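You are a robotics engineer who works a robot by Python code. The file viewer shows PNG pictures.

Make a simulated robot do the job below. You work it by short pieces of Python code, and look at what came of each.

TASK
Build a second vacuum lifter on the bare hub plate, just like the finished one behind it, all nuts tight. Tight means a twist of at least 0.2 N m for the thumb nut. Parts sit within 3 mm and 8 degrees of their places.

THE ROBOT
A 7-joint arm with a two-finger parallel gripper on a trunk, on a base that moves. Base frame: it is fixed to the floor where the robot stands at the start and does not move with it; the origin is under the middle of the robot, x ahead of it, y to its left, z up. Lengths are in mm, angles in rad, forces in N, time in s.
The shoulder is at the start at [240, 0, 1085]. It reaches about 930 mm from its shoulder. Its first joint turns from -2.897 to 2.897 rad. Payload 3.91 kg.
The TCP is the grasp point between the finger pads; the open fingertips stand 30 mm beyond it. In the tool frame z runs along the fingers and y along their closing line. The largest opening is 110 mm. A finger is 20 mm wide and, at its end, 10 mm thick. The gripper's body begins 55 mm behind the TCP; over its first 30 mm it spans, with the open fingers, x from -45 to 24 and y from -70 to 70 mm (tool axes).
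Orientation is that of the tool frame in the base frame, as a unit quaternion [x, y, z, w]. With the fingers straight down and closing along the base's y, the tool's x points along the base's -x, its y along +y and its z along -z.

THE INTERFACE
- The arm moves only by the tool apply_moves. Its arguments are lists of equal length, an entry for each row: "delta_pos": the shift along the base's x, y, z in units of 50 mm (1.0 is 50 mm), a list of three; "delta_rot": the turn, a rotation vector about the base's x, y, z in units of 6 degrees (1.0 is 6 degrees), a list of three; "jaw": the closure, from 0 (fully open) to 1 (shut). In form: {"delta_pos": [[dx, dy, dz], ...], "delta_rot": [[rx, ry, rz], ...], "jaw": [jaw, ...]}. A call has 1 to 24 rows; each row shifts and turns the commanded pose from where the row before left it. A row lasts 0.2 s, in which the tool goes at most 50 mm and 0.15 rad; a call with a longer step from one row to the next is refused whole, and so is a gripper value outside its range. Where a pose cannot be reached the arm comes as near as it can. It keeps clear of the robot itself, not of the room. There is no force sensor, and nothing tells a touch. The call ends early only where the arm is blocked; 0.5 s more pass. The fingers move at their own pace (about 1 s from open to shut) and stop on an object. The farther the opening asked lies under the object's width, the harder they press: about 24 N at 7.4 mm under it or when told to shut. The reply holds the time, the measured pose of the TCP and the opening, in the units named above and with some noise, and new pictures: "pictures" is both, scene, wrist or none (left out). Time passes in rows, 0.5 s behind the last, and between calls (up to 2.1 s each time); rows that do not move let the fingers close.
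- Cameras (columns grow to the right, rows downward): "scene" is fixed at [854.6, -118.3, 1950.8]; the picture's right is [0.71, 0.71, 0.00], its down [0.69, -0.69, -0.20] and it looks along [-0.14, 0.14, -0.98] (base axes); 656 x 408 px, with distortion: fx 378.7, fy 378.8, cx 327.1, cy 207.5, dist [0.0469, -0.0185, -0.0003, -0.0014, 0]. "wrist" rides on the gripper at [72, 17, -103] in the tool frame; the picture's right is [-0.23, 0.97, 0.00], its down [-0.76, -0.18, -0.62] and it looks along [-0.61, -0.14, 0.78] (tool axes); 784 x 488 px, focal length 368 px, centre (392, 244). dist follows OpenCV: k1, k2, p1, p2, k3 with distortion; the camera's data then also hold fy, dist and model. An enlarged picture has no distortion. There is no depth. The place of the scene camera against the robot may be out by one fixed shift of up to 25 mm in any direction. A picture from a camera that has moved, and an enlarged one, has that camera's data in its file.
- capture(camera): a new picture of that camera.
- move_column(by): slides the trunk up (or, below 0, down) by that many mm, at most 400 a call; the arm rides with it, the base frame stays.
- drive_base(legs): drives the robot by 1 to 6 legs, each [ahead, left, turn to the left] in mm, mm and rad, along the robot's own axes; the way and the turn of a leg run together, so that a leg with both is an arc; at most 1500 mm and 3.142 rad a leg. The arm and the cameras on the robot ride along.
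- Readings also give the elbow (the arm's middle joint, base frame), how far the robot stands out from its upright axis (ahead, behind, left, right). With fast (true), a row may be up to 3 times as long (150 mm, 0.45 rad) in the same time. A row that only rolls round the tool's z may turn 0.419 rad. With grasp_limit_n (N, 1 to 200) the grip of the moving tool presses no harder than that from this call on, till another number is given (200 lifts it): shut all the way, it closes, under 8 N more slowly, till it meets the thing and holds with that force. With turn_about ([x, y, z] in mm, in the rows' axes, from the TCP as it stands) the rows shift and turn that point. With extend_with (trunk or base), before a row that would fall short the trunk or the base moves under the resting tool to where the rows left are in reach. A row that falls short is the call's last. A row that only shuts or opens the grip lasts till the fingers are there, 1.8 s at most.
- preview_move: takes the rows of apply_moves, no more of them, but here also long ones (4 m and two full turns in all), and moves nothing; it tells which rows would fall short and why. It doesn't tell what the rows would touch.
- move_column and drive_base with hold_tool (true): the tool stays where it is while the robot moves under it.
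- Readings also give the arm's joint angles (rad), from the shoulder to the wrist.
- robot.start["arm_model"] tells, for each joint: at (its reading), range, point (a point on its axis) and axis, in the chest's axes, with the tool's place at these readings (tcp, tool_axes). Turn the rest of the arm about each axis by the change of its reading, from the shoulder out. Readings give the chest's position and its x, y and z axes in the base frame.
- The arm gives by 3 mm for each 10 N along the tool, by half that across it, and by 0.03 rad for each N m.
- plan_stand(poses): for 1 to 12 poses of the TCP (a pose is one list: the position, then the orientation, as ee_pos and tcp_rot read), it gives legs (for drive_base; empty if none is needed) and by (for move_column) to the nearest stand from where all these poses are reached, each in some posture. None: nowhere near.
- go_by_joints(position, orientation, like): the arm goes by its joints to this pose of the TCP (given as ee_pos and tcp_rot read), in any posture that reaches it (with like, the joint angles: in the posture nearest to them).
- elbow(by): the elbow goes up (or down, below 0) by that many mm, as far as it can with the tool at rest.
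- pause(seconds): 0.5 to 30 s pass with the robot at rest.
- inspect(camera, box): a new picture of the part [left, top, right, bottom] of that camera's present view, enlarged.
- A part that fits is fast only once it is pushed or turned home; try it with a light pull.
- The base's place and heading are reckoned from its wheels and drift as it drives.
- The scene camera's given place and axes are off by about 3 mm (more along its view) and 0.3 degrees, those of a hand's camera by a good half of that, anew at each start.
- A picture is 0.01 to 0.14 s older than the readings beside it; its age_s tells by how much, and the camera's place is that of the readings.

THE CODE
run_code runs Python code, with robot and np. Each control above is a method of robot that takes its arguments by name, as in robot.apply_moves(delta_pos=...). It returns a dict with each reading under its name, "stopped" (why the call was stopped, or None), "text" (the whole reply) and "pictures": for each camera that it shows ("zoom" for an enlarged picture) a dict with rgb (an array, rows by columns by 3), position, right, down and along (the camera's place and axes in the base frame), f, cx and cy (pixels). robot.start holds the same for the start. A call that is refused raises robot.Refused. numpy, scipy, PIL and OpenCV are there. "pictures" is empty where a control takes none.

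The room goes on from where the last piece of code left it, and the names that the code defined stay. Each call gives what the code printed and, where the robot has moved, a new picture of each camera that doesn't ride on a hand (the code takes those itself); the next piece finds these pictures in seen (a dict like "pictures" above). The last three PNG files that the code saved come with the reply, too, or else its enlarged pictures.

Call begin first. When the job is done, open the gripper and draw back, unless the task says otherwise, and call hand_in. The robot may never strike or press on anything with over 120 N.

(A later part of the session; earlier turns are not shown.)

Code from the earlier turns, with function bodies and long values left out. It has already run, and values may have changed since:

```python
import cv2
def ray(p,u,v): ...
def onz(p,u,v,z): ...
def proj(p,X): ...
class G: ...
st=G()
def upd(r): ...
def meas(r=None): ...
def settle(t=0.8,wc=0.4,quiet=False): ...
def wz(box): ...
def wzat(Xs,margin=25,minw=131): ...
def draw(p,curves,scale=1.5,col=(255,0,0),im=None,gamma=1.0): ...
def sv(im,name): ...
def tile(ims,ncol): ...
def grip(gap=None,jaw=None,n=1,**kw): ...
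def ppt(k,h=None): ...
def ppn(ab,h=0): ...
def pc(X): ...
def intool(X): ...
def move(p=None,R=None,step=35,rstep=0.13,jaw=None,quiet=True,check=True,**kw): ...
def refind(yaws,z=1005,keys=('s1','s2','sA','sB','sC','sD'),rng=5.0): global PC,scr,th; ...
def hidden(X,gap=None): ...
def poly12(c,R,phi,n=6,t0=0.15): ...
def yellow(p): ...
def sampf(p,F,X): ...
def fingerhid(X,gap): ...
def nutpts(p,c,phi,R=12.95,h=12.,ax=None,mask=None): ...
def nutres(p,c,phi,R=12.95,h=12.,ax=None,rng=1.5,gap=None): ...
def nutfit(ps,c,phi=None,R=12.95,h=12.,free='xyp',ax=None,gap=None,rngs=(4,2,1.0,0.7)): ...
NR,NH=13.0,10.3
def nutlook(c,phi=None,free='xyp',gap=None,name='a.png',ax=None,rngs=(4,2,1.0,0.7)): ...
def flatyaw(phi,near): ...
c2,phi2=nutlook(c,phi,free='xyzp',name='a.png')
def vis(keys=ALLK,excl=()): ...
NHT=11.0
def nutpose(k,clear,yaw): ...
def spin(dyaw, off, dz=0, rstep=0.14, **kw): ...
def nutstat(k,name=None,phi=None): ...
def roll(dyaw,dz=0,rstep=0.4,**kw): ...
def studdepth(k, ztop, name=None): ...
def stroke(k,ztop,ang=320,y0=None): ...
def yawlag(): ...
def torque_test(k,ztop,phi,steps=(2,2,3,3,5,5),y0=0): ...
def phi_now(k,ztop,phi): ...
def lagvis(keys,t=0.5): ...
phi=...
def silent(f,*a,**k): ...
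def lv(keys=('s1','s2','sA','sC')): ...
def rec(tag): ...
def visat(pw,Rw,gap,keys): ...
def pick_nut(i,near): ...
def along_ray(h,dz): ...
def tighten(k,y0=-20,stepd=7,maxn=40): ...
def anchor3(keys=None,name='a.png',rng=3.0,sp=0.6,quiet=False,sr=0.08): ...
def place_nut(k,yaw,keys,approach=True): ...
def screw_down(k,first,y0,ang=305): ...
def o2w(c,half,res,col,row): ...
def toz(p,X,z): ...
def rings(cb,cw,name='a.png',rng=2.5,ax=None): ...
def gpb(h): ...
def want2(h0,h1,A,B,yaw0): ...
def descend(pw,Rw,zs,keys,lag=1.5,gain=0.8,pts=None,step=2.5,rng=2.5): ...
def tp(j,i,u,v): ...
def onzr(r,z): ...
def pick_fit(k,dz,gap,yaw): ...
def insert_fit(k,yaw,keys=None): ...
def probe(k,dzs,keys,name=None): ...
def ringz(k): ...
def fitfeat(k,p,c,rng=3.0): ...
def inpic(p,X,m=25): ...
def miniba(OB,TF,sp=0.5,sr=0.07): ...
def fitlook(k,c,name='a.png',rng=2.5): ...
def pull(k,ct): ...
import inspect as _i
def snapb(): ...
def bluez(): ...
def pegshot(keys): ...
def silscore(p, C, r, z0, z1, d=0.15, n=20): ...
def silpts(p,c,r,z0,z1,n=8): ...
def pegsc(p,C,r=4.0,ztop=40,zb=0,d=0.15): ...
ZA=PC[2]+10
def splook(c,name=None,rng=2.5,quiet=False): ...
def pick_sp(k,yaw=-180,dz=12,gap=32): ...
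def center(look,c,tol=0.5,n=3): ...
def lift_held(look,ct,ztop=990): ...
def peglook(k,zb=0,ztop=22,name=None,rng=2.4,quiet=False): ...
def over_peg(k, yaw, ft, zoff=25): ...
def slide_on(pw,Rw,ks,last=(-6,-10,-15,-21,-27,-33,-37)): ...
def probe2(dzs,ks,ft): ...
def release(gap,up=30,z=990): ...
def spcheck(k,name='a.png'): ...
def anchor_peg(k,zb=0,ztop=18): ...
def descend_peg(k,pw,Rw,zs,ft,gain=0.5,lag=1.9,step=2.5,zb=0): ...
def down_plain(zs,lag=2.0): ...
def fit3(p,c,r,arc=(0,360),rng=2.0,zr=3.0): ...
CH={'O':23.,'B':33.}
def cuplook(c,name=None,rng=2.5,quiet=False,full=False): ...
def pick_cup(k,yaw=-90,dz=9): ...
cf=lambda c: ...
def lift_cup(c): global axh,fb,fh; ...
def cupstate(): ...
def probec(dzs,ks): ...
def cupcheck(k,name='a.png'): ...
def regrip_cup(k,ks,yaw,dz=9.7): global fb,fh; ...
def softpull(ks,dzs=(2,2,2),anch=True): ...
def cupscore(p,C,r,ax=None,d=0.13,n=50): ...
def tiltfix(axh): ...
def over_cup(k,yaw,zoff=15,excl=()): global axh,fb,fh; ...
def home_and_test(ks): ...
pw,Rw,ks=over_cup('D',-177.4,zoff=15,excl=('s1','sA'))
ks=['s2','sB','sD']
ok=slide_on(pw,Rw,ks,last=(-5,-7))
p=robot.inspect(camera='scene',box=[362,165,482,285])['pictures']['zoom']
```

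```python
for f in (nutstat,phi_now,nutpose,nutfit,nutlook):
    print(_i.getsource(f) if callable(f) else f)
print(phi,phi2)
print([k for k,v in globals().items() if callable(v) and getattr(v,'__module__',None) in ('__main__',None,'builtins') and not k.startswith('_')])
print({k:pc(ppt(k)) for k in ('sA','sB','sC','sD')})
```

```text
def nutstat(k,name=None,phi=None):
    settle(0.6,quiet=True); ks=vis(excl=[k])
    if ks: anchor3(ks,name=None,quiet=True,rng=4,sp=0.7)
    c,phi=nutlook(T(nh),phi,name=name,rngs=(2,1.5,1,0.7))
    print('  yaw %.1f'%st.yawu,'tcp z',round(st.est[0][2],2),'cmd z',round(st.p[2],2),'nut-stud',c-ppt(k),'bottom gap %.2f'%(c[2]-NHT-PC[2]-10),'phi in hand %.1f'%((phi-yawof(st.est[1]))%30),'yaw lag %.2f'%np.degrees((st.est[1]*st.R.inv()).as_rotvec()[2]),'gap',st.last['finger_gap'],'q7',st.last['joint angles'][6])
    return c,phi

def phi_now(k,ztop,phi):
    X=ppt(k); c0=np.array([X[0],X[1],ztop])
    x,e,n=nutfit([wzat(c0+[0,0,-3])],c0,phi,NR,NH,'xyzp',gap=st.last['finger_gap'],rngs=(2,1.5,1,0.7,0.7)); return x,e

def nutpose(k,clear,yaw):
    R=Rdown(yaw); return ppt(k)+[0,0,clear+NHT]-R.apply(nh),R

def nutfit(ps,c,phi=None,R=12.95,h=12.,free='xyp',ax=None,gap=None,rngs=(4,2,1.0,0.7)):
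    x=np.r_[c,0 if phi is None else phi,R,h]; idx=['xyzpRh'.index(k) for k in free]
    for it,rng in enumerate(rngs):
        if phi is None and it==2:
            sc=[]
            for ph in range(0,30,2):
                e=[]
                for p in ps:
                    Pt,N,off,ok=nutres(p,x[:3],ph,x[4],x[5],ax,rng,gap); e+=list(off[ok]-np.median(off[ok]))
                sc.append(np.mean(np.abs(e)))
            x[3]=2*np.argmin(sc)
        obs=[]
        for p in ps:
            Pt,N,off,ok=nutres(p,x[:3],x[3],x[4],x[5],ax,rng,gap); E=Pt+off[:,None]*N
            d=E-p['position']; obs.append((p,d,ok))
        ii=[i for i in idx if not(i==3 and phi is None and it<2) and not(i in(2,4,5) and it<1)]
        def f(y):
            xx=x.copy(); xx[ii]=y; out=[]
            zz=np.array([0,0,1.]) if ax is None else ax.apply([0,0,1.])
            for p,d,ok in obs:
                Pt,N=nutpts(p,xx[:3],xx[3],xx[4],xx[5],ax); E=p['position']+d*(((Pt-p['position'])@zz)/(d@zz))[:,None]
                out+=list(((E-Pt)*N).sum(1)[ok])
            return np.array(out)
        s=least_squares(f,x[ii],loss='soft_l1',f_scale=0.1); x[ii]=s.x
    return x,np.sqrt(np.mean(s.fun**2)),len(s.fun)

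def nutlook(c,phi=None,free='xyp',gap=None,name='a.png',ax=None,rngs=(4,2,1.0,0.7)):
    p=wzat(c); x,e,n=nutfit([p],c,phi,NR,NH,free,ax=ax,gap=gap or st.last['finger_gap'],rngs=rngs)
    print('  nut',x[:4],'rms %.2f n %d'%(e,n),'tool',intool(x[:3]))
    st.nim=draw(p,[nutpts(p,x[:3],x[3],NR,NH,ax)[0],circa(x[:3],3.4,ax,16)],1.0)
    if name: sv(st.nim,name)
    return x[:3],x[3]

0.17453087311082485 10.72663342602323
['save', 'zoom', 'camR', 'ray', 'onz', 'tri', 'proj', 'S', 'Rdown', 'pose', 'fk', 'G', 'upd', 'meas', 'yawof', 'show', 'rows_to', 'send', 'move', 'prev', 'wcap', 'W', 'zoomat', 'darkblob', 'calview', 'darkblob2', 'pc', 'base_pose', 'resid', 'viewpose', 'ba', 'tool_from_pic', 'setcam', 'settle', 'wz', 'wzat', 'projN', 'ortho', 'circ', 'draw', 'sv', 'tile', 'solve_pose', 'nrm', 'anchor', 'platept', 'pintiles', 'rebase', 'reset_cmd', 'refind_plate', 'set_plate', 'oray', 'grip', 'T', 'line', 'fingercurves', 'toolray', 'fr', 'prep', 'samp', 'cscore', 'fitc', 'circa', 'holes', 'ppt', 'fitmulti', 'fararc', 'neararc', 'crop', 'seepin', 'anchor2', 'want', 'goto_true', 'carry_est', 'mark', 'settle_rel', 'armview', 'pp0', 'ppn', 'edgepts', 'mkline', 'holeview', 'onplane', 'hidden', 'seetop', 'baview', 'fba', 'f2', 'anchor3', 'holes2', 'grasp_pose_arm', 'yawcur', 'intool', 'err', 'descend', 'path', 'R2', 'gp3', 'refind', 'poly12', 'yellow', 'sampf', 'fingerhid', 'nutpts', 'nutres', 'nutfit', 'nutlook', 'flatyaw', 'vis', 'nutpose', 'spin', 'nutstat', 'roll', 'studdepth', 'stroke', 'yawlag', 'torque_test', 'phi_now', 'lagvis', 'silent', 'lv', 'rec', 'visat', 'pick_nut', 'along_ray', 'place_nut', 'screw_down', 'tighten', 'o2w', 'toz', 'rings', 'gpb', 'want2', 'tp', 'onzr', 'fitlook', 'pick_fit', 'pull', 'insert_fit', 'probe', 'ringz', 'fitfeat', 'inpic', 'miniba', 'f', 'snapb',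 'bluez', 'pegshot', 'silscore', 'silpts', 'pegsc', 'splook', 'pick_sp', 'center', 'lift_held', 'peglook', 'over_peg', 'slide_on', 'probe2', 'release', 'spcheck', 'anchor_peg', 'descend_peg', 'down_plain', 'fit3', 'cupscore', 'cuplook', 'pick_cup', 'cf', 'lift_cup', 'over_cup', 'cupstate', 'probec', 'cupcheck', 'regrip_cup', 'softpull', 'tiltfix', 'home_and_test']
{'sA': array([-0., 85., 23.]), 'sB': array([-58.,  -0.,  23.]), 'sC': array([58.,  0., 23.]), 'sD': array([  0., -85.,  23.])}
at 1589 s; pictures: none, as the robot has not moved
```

```python
print(NR,NH,NHT)
move(ppn([10,0],150),-87.4,step=25); move(ppn([10,0],150),2.6,step=25); grip(100); settle(); k_=vis(); print(k_); anchor3(k_,name='b.png',rng=2.5); sv(st.w['rgb'],'c.png')
ims=[]; NP={}
for k in ('sA','sB','sC','sD'):
    if k not in k_: continue
    X=ppt(k); c0=X+[0,0,1.1]; p=wzat(c0-[0,0,3])
    x,e,n=nutfit([p],c0,None,NR,NH,'xyzp',gap=100,rngs=(2,1.5,1,0.7,0.7)); NP[k]=x[3]%30; print(k,pc(x[:3]),'phi %.1f'%(x[3]%30),'rms %.2f'%e,n)
    ims.append(cv2.resize(draw(p,[nutpts(p,x[:3],x[3],NR,NH,None)[0]],1.0),None,fx=0.7,fy=0.7))
sv(tile(ims,2),'a.png')
```

```text
13.0 10.3 11.0
gap 100.2 t 1595.1
settled cmd [ 694.16   35.96 1023.81] yaw 2.60 read-cmd [-2.65 -1.88  1.41] [0.07 0.12 0.28] gap 100.2 q [0.906, 1.778, -1.339, 1.892, -1.295, 1.719, -2.162]
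['s2', 'sA', 'sC', 'sD']
   s2 off [ 0.83 -0.39  0.  ] score 1.59
   sA off [ 0.9 -0.1  0. ] score 1.71
   sC off [ 0.92 -0.32  0.  ] score 1.62
   sD off [ 0.74 -0.39  0.  ] score 1.76
  anchored [-0.65  0.25 -0.39  0.    0.02  0.05] res {'s2': 0.02, 'sA': 0.02, 'sC': 0.0, 'sD': 0.02}  true-cmd [-2.24 -0.88  0.46] [0.04 0.1  0.22]
sA [-0.04 84.91 24.4 ] phi 15.1 rms 0.10 69
sC [57.45  0.09 25.15] phi 8.5 rms 0.10 69
sD [ -0.12 -84.9   24.36] phi 26.7 rms 0.10 68
at 1596 s; pictures: scene, b.png, c.png, a.png
```

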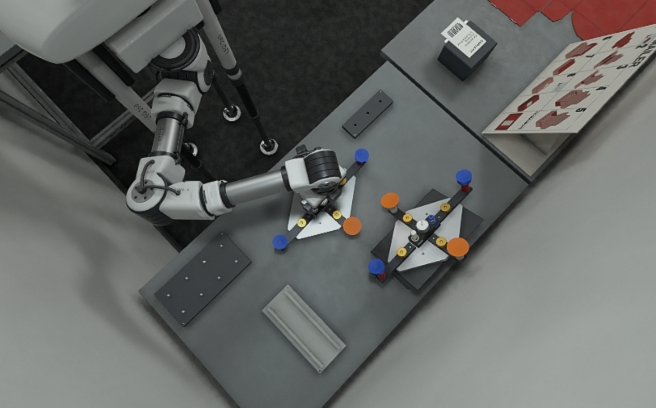

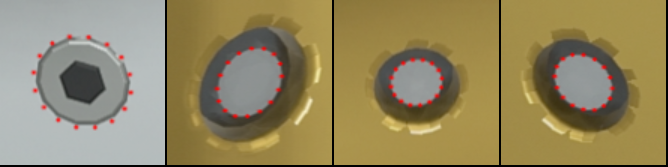

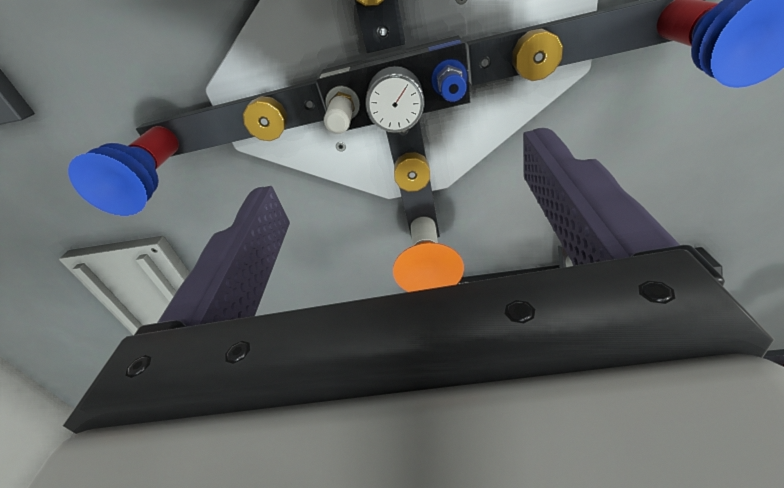

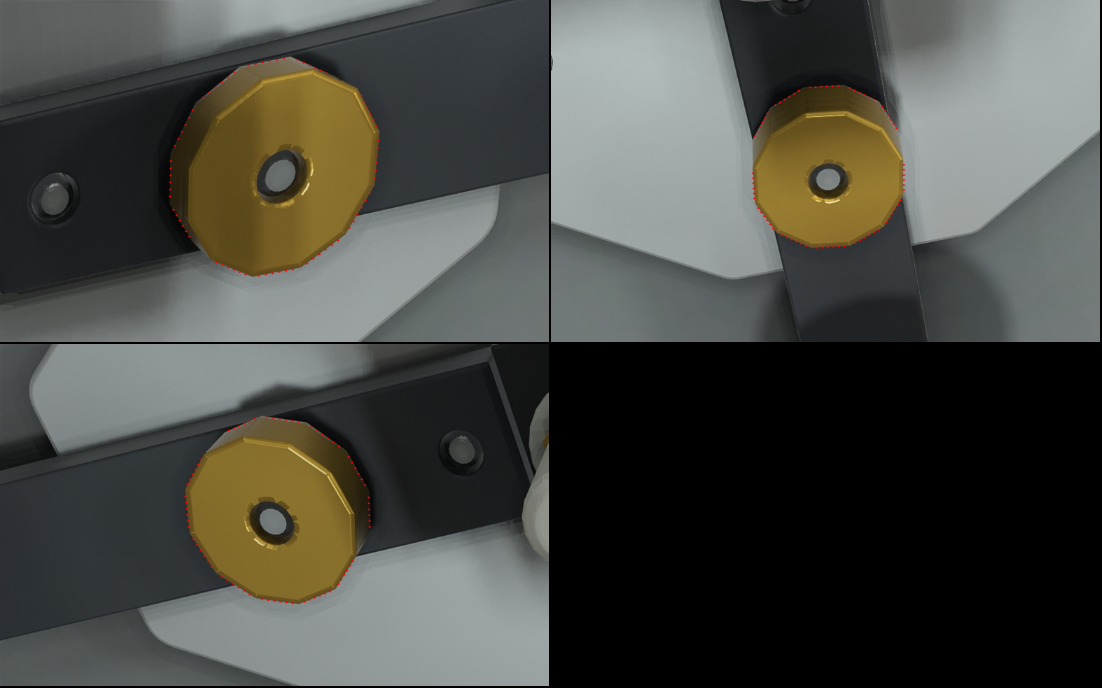

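```python
import glob,os
from PIL import Image
fs=sorted(glob.glob('*_zoom.png'),key=lambda s:int(s.split('_')[0])); print(os.getcwd(),len(fs),fs[:2],fs[-2:])
if fs:
    im=Image.open([f for f in fs if f.startswith('2941_')][0]); print(im.info)
```

```text
/workdir/runs/start0 0 [] []
at 1596 s; pictures: none, as the robot has not moved
```

```python
move([755,120,1050],2.6,step=20); settle(); sv(st.w['rgb'],'c.png')
print(st.w['position'])
```

```text
settled cmd [ 755.  120. 1050.] yaw 2.60 read-cmd [ 0.19 -1.04  1.16] [0.06 0.08 0.22] gap 100.2 q [0.602, 1.833, -1.386, 1.578, -1.3, 1.747, -2.168]
[ 681.64  131.1  1155.25]
at 1598 s; pictures: scene, c.png
```

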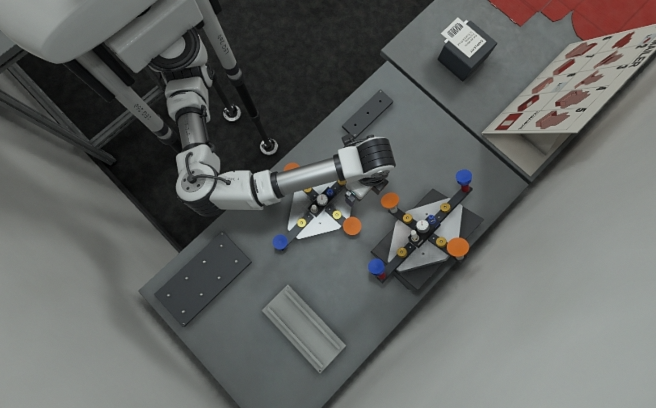

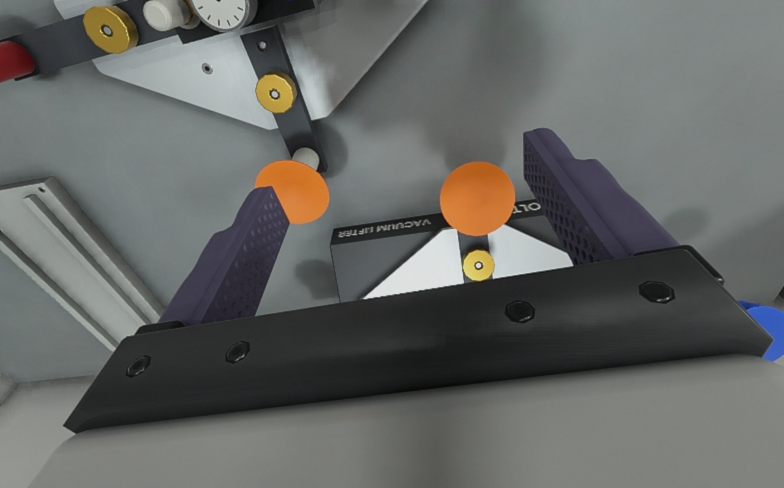

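```python
pa=wz([478-65,266-41,478+66,266+41]); ra=ray(st.w,478,266)
move([765,0,1050],2.6,step=20); settle(); sv(st.w['rgb'],'c.png')
Xn=onz(pa,392,244,915); u,v=proj(st.w,Xn); print(Xn,u,v)
pb=wzat(Xn,minw=131); sv(draw(pb,[],1.3,gamma=0.7),'b.png'); sv(draw(pa,[],1.3,gamma=0.7),'a.png')
```

```text
settled cmd [ 765.    0. 1050.] yaw 2.60 read-cmd [-1.9  -0.8   0.46] [0.08 0.08 0.23] gap 100.2 q [0.834, 1.805, -1.354, 1.595, -1.325, 1.777, -2.381]
[908.03 166.53 915.  ] 625.0974843429426 239.6278461085
at 1601 s; pictures: scene, c.png, b.png, a.png
```

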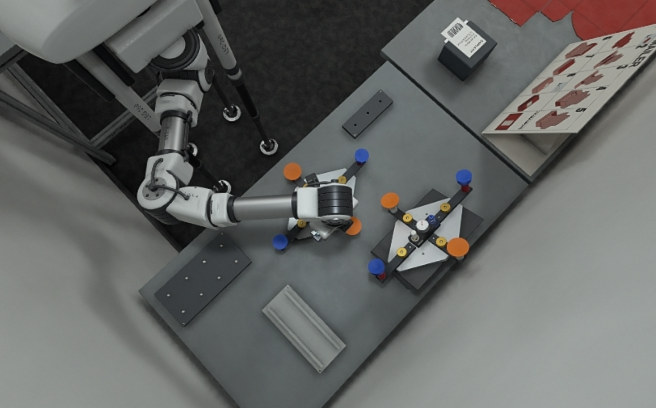

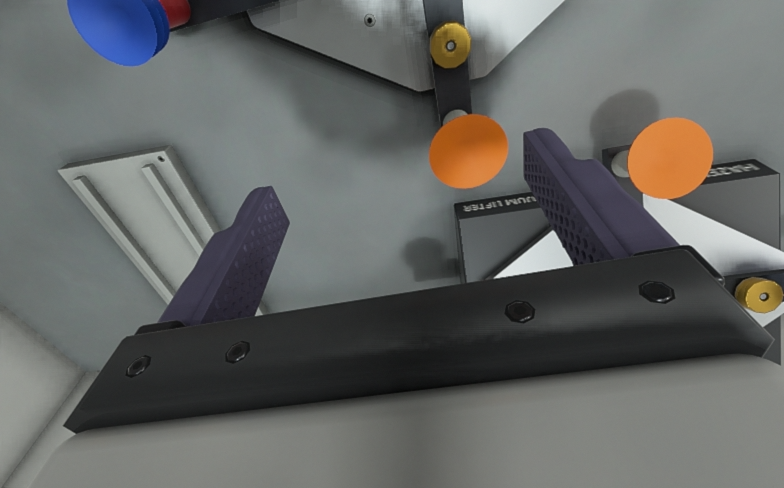

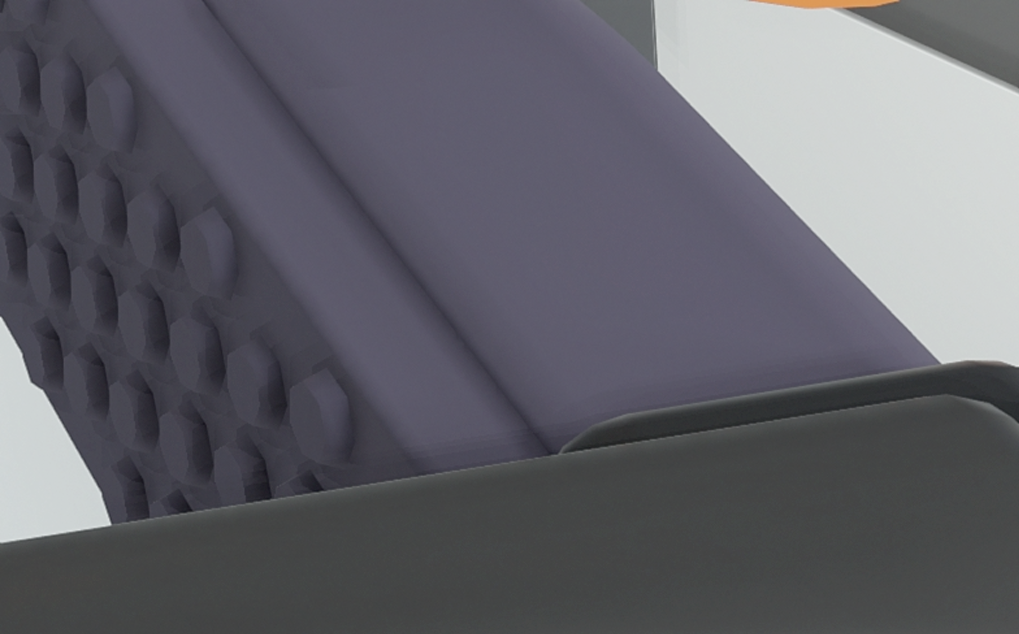

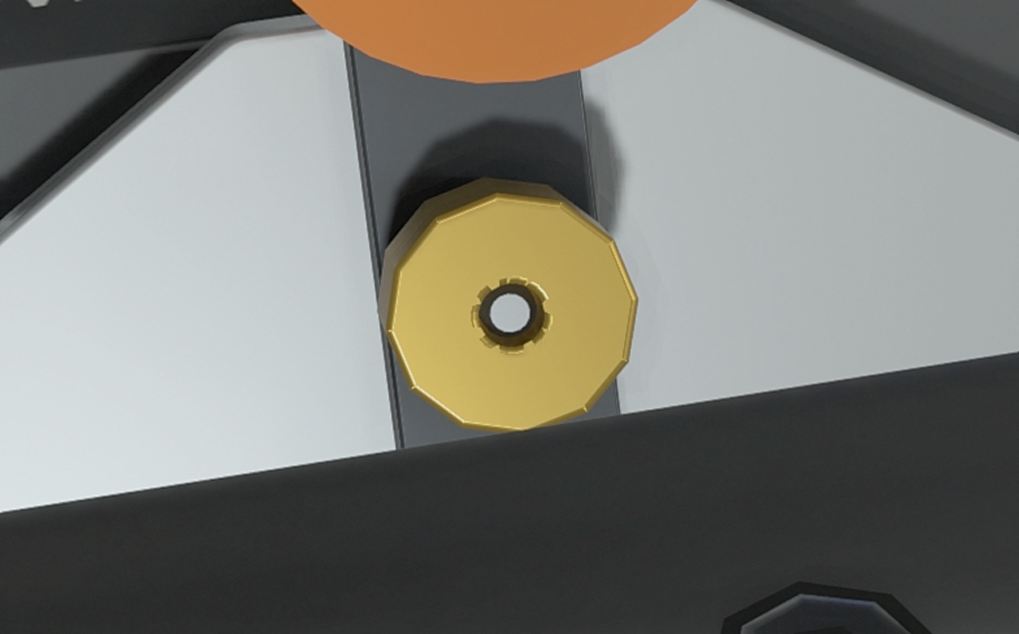

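```python
pb=wz([784-131,296-41,784,296+41]); sv(draw(pb,[],1.3,gamma=0.7),'a.png')
pb=wz([450-65,45-41,450+66,45+41]); sv(draw(pb,[],1.3,gamma=0.7),'b.png')
```

```text
at 1601 s; pictures: a.png, b.png
```

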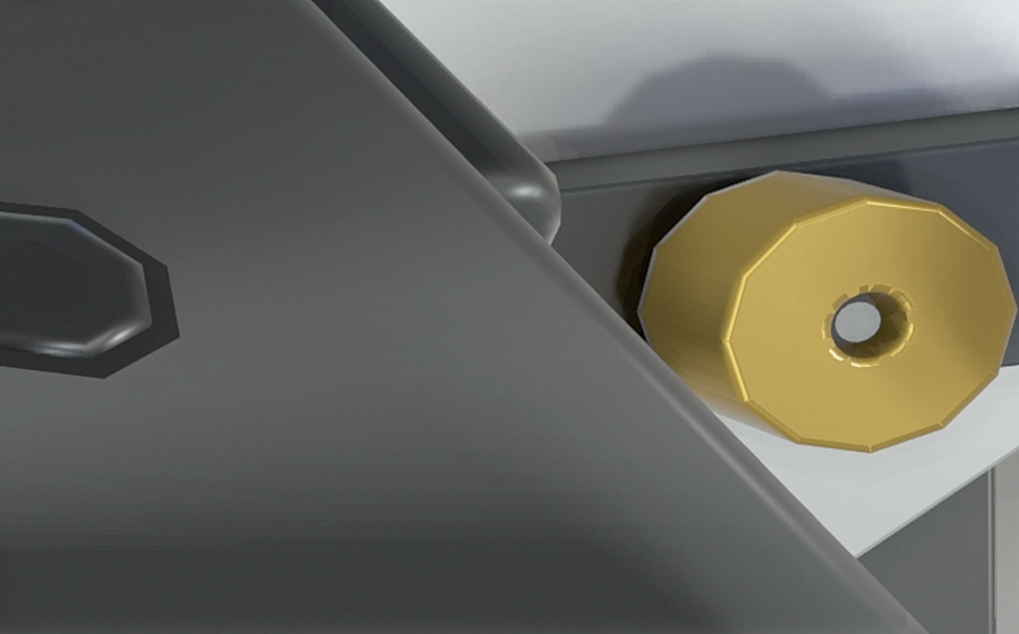

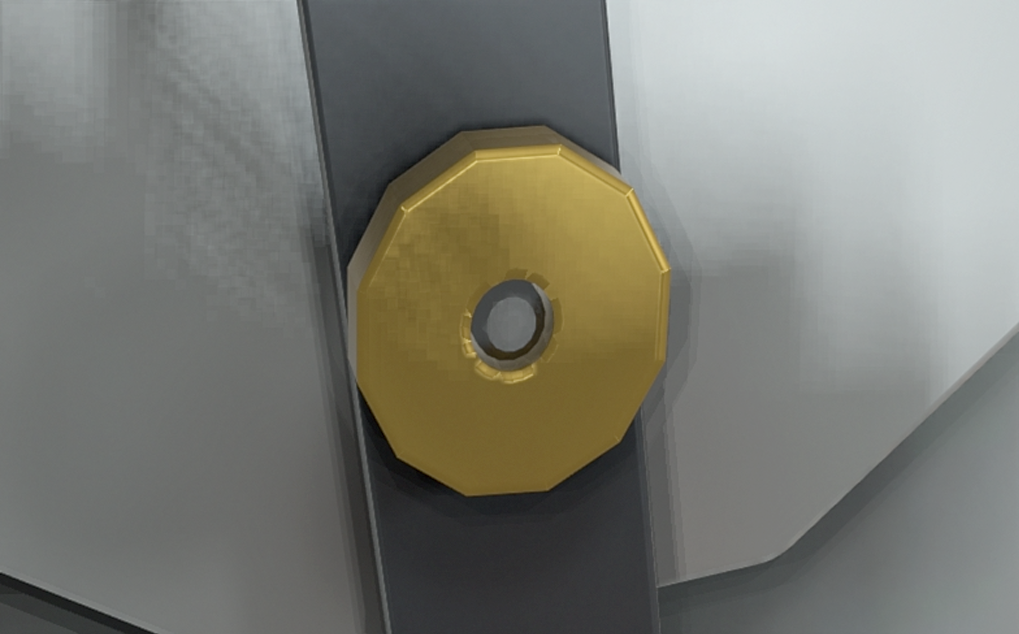

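```python
def recheck(k,y0,keys):
    X=ppt(k); zt=X[2]+1.1; c0=np.array([X[0],X[1],zt])
    move([st.p[0],st.p[1],max(st.p[2],1010)],st.yawu,step=20); silent(grip,38)
    move([X[0],X[1],1010],y0,step=25); settle(quiet=True)
    x,e,n=nutfit([wzat(c0-[0,0,3])],c0,None,NR,NH,'xyp',gap=38,rngs=(4,2,1,0.7,0.7)); yw=flatyaw(x[3],y0+7); print(k,'phi %.1f yaw %.1f'%(x[3]%30,yw))
    move(c0+[0,0,62],yw,step=12); settle(quiet=True)
    x,e,n=nutfit([wzat(c0-[0,0,3])],c0,x[3],NR,NH,'xyp',gap=38,rngs=(4,2,1,0.7,0.7)); t=intool(x[:3]); print('  in tool',t,'rms %.2f'%e); assert e<0.25 and np.linalg.norm(t[:2])<4
    move(st.p+(x[:3]+[0,0,22]-st.est[0]),yw,step=8); settle(quiet=True); assert st.dp[2]<2.6
    for i in range(3):
        x,e,n=nutfit([wzat(c0-[0,0,3])],x[:3],x[3],NR,NH,'xyp',gap=38,rngs=(3,2,1,0.7,0.7)); t=intool(x[:3]); print('  in tool',t,'rms %.2f'%e)
        if abs(t[1]+0.1)<0.5 and abs(t[0])<0.8: break
        d=st.R.apply([t[0],t[1]+0.1,0])*0.8; d[2]=0; move(st.p+d,step=3); settle(0.6,quiet=True)
    sv(st.w['rgb'],'c.png')
    return x
def twist(k,x,steps=(2,3,4,5)):
    l0=yawlag(); silent(grip,jaw=1.0); l1=yawlag(); g=st.last['finger_gap']
    x,e,n=nutfit([wzat(x[:3])],x[:3],x[3],NR,NH,'xyp',gap=g,rngs=(2,1.5,1,0.7)); print('  free lag %.2f gripped %.2f phi %.1f gap %.1f'%(l0,l1,x[3],g)); tot=0
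    for s_ in steps:
        roll(-s_); tot+=s_; l=yawlag()
        x,e,n=nutfit([wzat(x[:3])],x[:3],x[3],NR,NH,'xyp',gap=st.last['finger_gap'],rngs=(2,1.5,1,0.7))
        print('  turned %d lag %.2f phi %.1f rms %.2f gap %.1f'%(tot,l,x[3],e,st.last['finger_gap']))
    silent(grip,38); l2=yawlag(); x,e,n=nutfit([wzat(x[:3])],x[:3],x[3],NR,NH,'xyp',gap=38,rngs=(2,1.5,1,0.7))
    print('  spring-back %.2f deg = %.2f Nm; phi after %.1f'%(l-l2,np.radians(l-l2)/0.03,x[3]))
    move(st.p+[0,0,40],step=8); move([st.p[0],st.p[1],1010],step=15)
x=recheck('sC',2.6,None)
```

```text
sC phi 11.5 yaw -3.5
  in tool [-1.27  0.46 62.12] rms 0.06
  in tool [-0.84  0.47 22.35] rms 0.06
  in tool [-0.21 -0.27 22.42] rms 0.06
at 1610 s; pictures: scene, c.png
```

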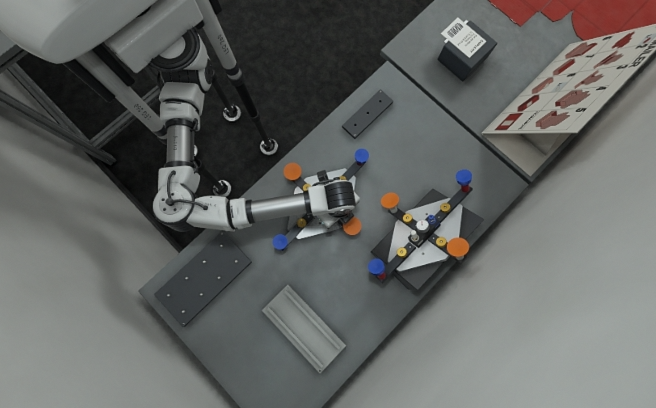

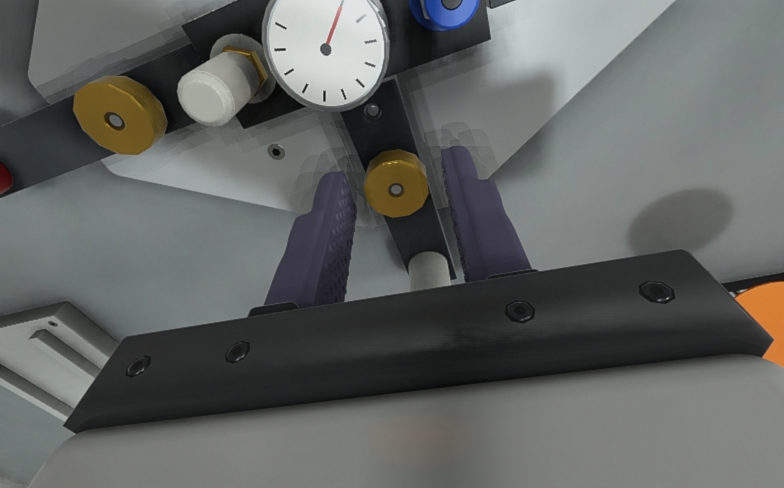

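```python
twist('sC',x)
```

```text
free lag 0.30 gripped 0.28 phi 8.6 gap 24.5
  turned 2 lag 0.27 phi 8.3 rms 0.04 gap 23.8
  turned 5 lag -0.03 phi 8.4 rms 0.04 gap 23.9
  turned 9 lag 0.23 phi 8.3 rms 0.05 gap 23.3
  turned 14 lag 0.24 phi 7.5 rms 0.06 gap 23.5
  spring-back 0.01 deg = 0.01 Nm; phi after 7.4
at 1620 s; pictures: scene, 4671_zoom.png, 4675_zoom.png, 4679_zoom.png
```

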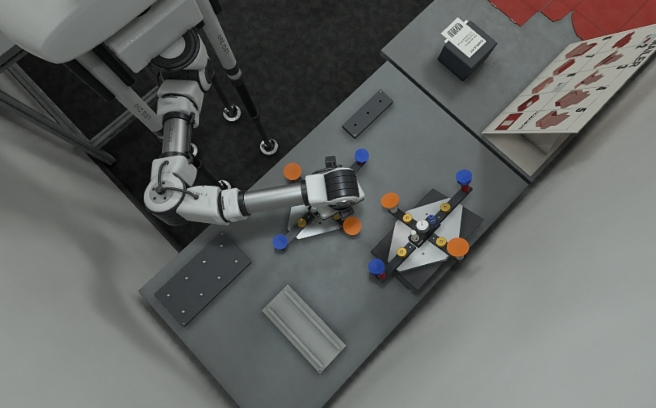

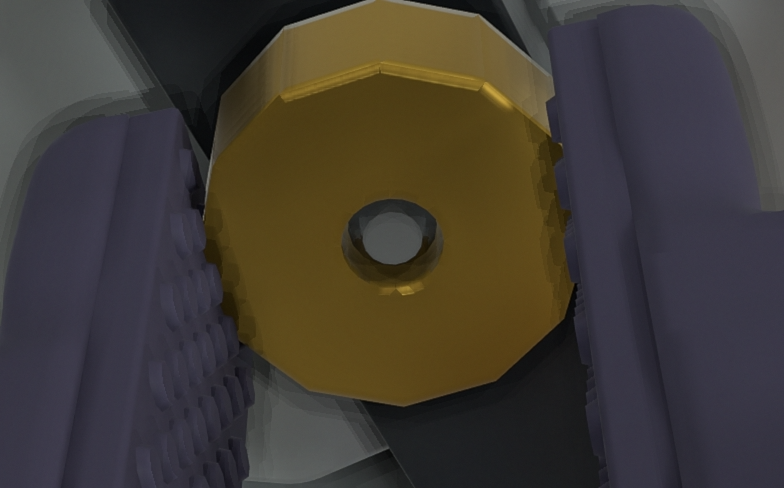

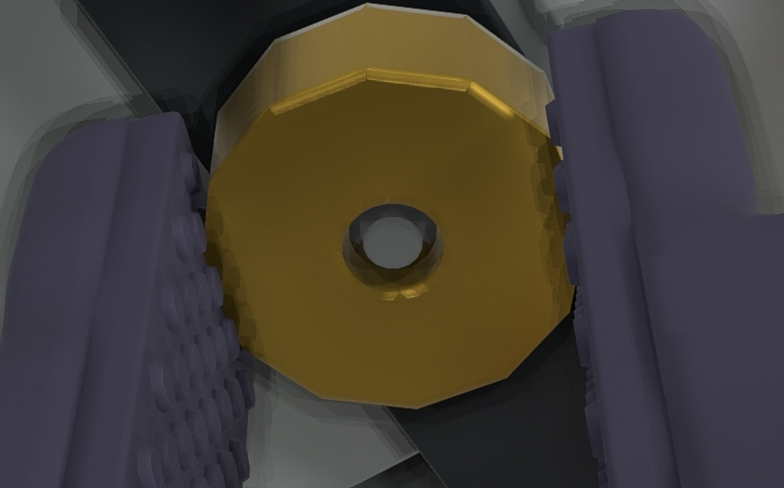

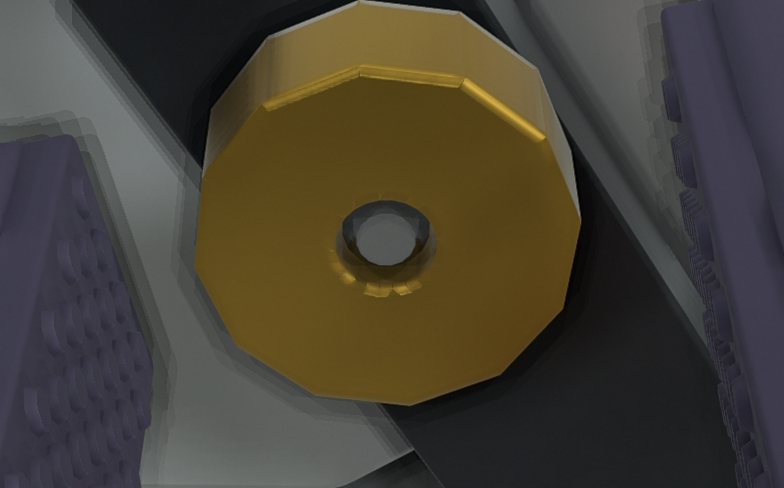

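```python
def ylag(r): return np.degrees((meas(r)[1]*st.R.inv()).as_rotvec()[2])
def stroke_test(k,x,y0,n=6,stepd=7):
    # free run
    roll(y0+3-st.yawu); roll(-3); settle(0.5,quiet=True); free=[]
    for i in range(n):
        r=roll(-stepd); a=ylag(r); r2=upd(robot.pause(seconds=0.5)); free.append((a,ylag(r2)))
    roll(y0+3-st.yawu); roll(-3); settle(0.5,quiet=True)
    silent(grip,jaw=1.0); settle(0.5,quiet=True)
    x,e,_=nutfit([wzat(x[:3])],x[:3],x[3],NR,NH,'xyp',gap=st.last['finger_gap'],rngs=(2,1.5,1,0.7)); print('  start phi %.1f gap %.1f'%(x[3],st.last['finger_gap']))
    for i in range(n):
        r=roll(-stepd); a=ylag(r); settle(0.5,quiet=True); b=st.dr[2]
        x,e,_=nutfit([wzat(x[:3])],x[:3],x[3],NR,NH,'xyp',gap=st.last['finger_gap'],rngs=(2,1.5,1,0.7))
        print('  yaw %.1f lag now %.2f (free %.2f) later %.2f (free %.2f) phi %.1f gap %.1f'%(st.yawu,a,free[i][0],b,free[i][1],x[3],r['finger_gap']))
    r=silent(grip,38); print('  after opening %.2f'%ylag(r)); settle(0.5,quiet=True)
    return x
x=recheck('sC',2.6,None)
x=stroke_test('sC',x,2.6+20)
sv(st.w['rgb'],'c.png')
```

```text
sC phi 6.8 yaw 21.8
  in tool [-2.32  0.27 63.06] rms 0.13
  in tool [ 0.52 -0.25 22.17] rms 0.11
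  start phi 7.8 gap 24.4
  yaw 15.6 lag now 0.84 (free 0.03) later 0.58 (free 0.03) phi 7.6 gap 24.8
  yaw 8.6 lag now 0.58 (free 0.23) later 0.54 (free 0.35) phi 6.9 gap 25.2
  yaw 1.6 lag now 0.23 (free -0.11) later 0.22 (free -0.11) phi 6.8 gap 25.2
  yaw -5.4 lag now -0.10 (free 0.24) later -0.08 (free 0.24) phi 7.0 gap 24.6
  yaw -12.4 lag now -0.34 (free 0.23) later -0.20 (free 0.23) phi 7.0 gap 23.6
  yaw -19.4 lag now 0.87 (free 0.17) later 0.39 (free 0.17) phi 6.0 gap 23.5
  after opening 0.29
at 1645 s; pictures: scene, c.png
```

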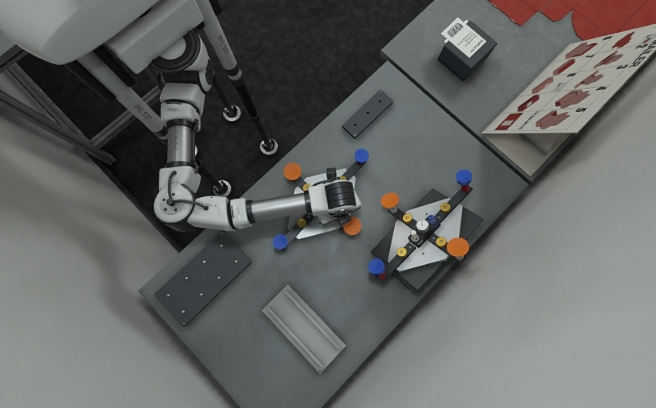

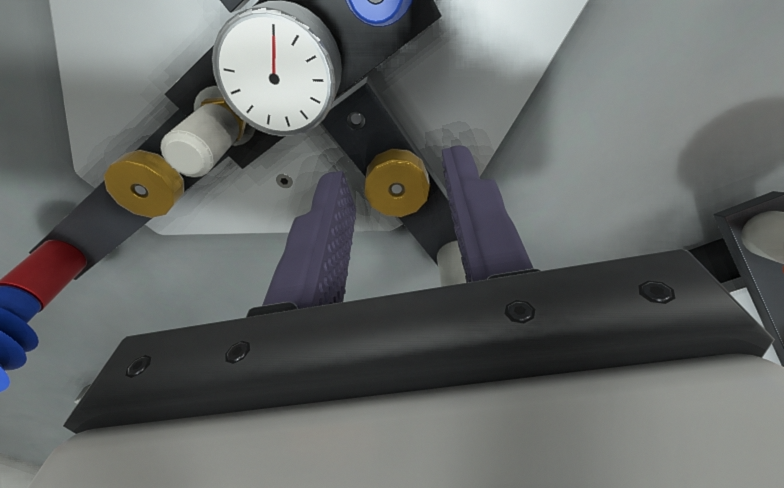

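```python
roll(2.6-st.yawu); move(st.p+[0,0,40],step=8); move([st.p[0],st.p[1],1010],step=15)
move(ppn([-40,0],137),-87.4,step=25)
x=recheck('sB',-177.4,None)
x=stroke_test('sB',x,flatyaw(x[3],-177.4+8) if flatyaw(x[3],-177.4+8)>-177.4+5 else -177.4+20,n=5)
sv(st.w['rgb'],'b.png'); roll(-177.4-st.yawu); move(st.p+[0,0,40],step=8); move([st.p[0],st.p[1],1010],step=15)
```

```text
sB phi 7.8 yaw -157.2
  in tool [ 2.42  0.64 62.47] rms 0.10
Traceback (most recent call last):
  File "code188", line 3, in <module>
    x=recheck('sB',-177.4,None)
  File "code185", line 9, in recheck
    move(st.p+(x[:3]+[0,0,22]-st.est[0]),yw,step=8); settle(quiet=True); assert st.dp[2]<2.6
                                                                                ^^^^^^^^^^^^
AssertionError
at 1661 s; pictures: scene, 4765_zoom.png, 4770_zoom.png
```

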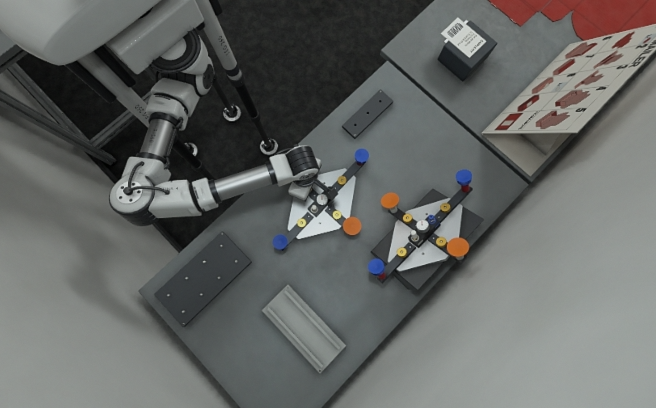

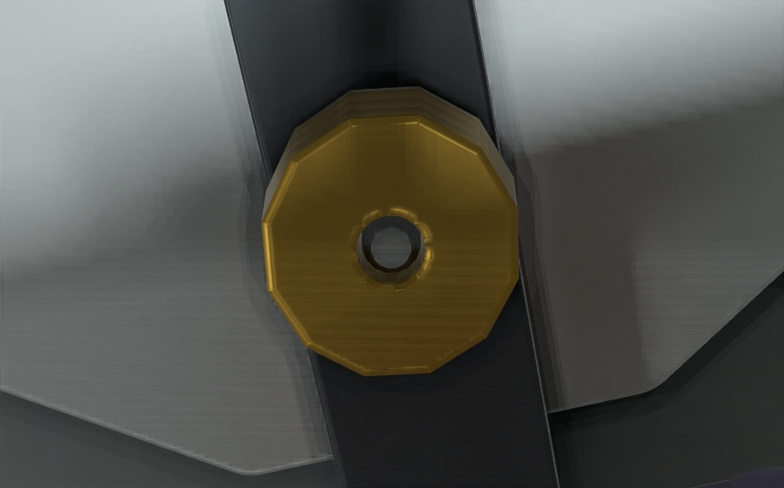

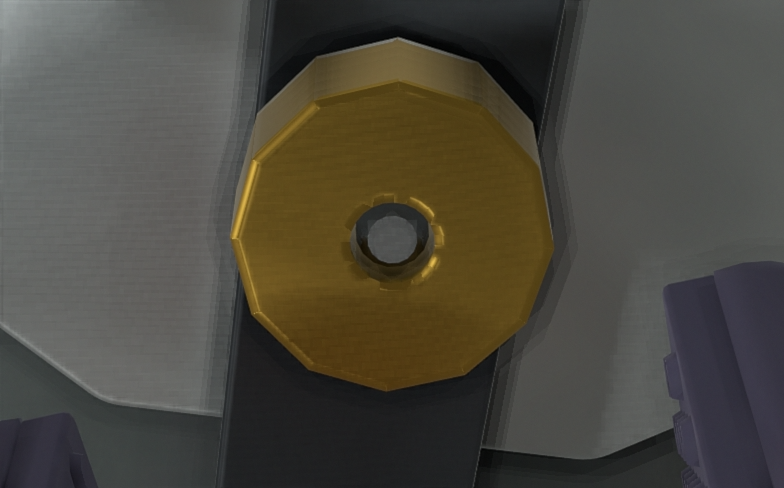

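```python
print(st.p,st.yawu,st.dp,st.dr,[h[0] for h in st.hist[-5:]]); print(st.last['text'])
settle(); sv(st.w['rgb'],'a.png')
p=robot.inspect(camera='scene',box=[270,135,350,215])['pictures']['zoom']; sv(cv2.resize(p['rgb'],None,fx=1.5,fy=1.5),'b.png')
```

```text
[628.79  33.3  919.44] -157.2326958625174 [-2.72 -1.07  3.02] [ 0.16 -0.15  0.15] [array([-2.06, -0.77,  1.1 ]), array([-2.07, -0.76,  1.1 ]), array([-2.24, -1.88,  1.11]), array([-2.16,  0.03,  0.78]), array([-2.72, -1.07,  3.02])]
clock: 1660.9
ee_pos: [626.4, 32.7, 923.0]
tcp_rot: [0.98, 0.199, 0.001, -0.001]
finger_gap: 38.5
joint angles: [1.033, 1.766, -1.532, 2.19, -1.389, 1.484, 0.752]
elbow: [448.5, -280.9, 1149.9]
trunk travel left (down, up): [-596.0, 87.0]
robot x, y, heading: [-2.7, 7.3, -0.003]
stands out: [727.0, 340.0, 340.0, 353.0]
chest position: [139.2, 2.5, 1079.0]
chest axes: [[1.0, -0.001, 0.0], [0.001, 1.0, 0.0], [0.0, 0.0, 1.0]]
settled cmd [628.79  33.3  919.44] yaw -157.23 read-cmd [-2.72 -1.07  2.97] [ 0.16 -0.15  0.15] gap 38.5 q [1.033, 1.766, -1.532, 2.19, -1.389, 1.484, 0.752]
at 1662 s; pictures: scene, a.png, b.png
```

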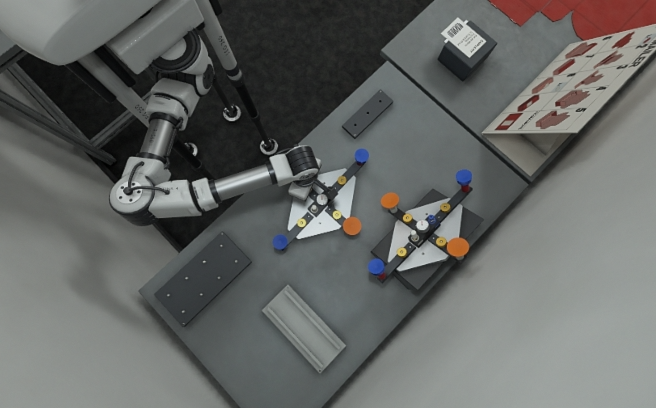

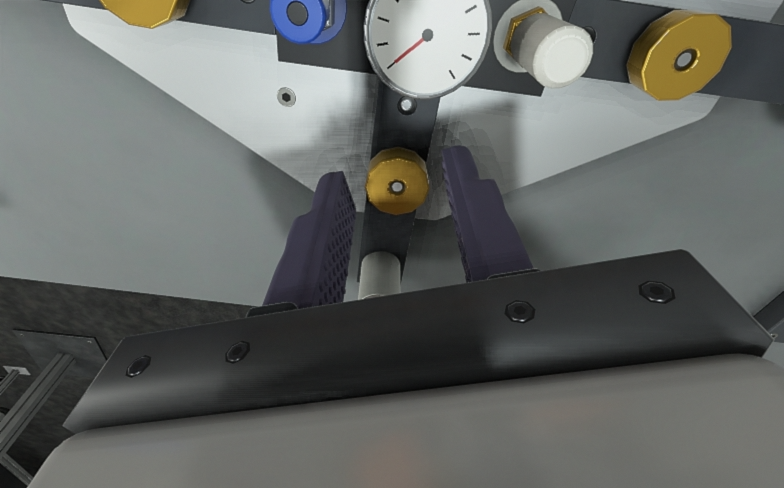

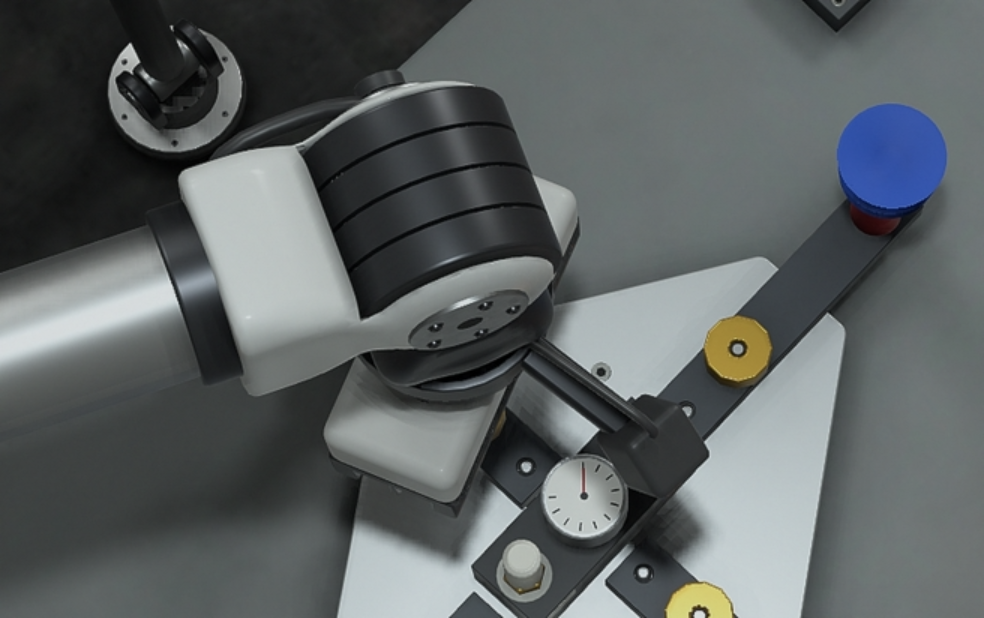

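```python
c0=ppt('sB')+[0,0,1.1]
def vz():
    settle(0.6,quiet=True); silent(anchor3,['s1','sB','sD'],name=None,rng=3.5,sp=1.5); print('  cmd z %.1f read-cmd'%st.p[2],st.dp,'true-cmd',st.est[0]-st.p)
vz(); move(st.p+[0,0,3],step=3); vz(); move(st.p+[0,0,-3],step=3); vz(); move(st.p+[0,0,-1.5],step=3); vz()
```

```text
cmd z 919.4 read-cmd [-2.72 -1.06  2.97] true-cmd [-2.83 -0.44  2.34]
  cmd z 922.4 read-cmd [-3.76 -1.25  1.83] true-cmd [-2.79 -0.43  2.35]
  cmd z 919.4 read-cmd [-2.05 -1.89  2.29] true-cmd [-2.17 -1.13  2.34]
  cmd z 917.9 read-cmd [-2.06 -1.01  3.77] true-cmd [-2.17 -1.14  2.83]
at 1666 s; pictures: scene, 4800_zoom.png, 4801_zoom.png, 4802_zoom.png
```

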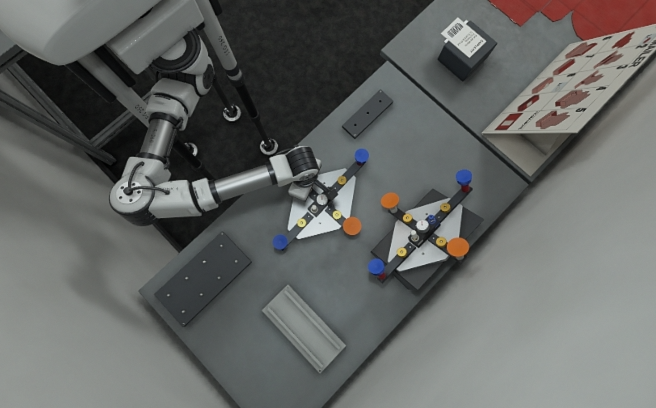

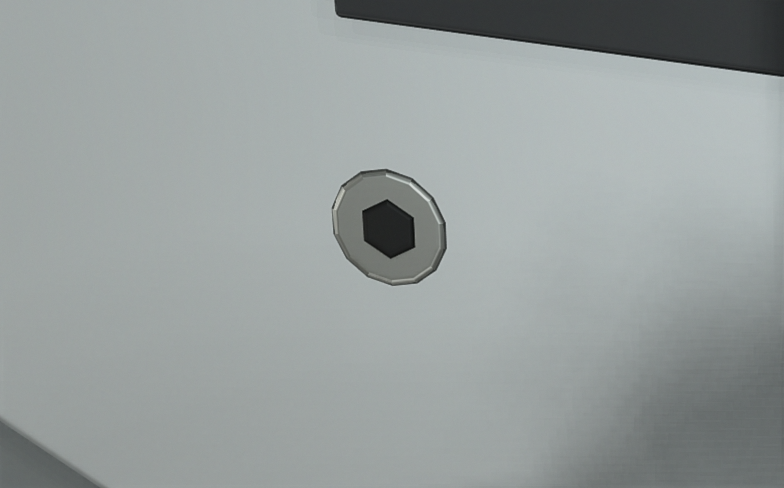

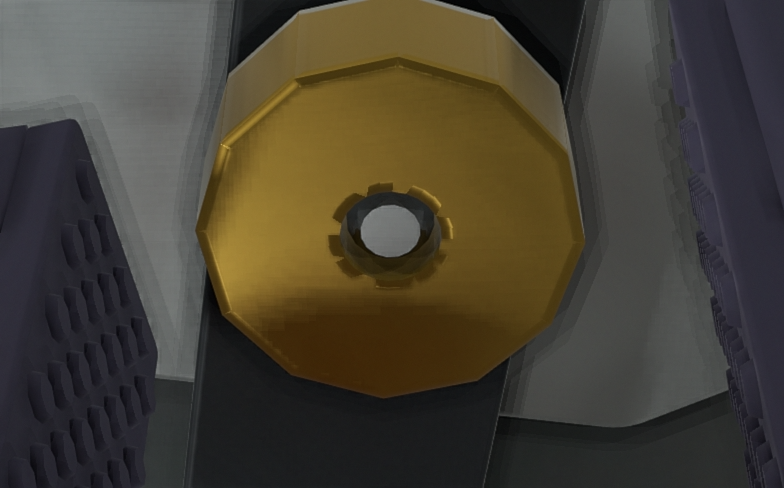

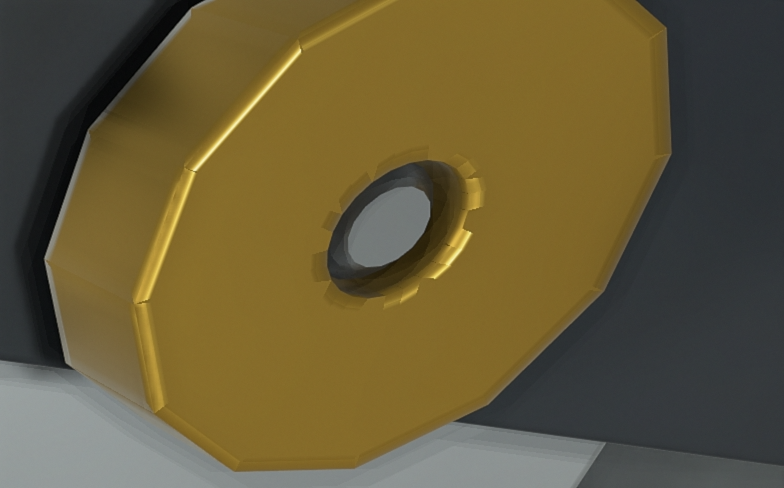

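```python
st.p=st.p+[-2.4,-0.9,2.4]; st.hist=[]; settle(quiet=True)
def centre_nut(k,phi):
    c0=ppt(k)+[0,0,1.1]; x=np.r_[c0,phi]
    for i in range(3):
        x,e,n=nutfit([wzat(c0-[0,0,3])],x[:3],x[3],NR,NH,'xyp',gap=38,rngs=(3,2,1,0.7,0.7)); t=intool(x[:3]); print('  in tool',t,'rms %.2f'%e)
        if abs(t[1]+0.1)<0.5 and abs(t[0])<0.8: break
        d=st.R.apply([t[0],t[1]+0.1,0])*0.8; d[2]=0; move(st.p+d,step=3); settle(0.6,quiet=True)
    return x
x=centre_nut('sB',7.8)
x=stroke_test('sB',x,-157.4,n=6)
sv(st.w['rgb'],'b.png'); roll(-177.4-st.yawu); move(st.p+[0,0,40],step=8); move([st.p[0],st.p[1],1010],step=15)
```

```text
in tool [-0.52 -0.82 23.25] rms 0.11
  in tool [ 0.41 -0.41 22.38] rms 0.11
  start phi 7.8 gap 24.8
  yaw -164.4 lag now 0.27 (free 0.27) later 0.26 (free 0.38) phi 8.3 gap 24.8
  yaw -171.4 lag now 0.35 (free 0.00) later 0.19 (free 0.12) phi 8.2 gap 24.3
  yaw -178.4 lag now 0.46 (free 0.23) later 0.30 (free 0.23) phi 7.6 gap 23.6
  yaw -185.4 lag now 0.81 (free 0.13) later 0.53 (free 0.24) phi 6.4 gap 23.7
  yaw -192.4 lag now 0.69 (free 0.23) later 0.47 (free 0.34) phi 6.5 gap 24.4
  yaw -199.4 lag now 0.29 (free 0.29) later 0.19 (free 0.29) phi 5.9 gap 24.7
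  after opening 0.17
at 1690 s; pictures: scene, b.png
```

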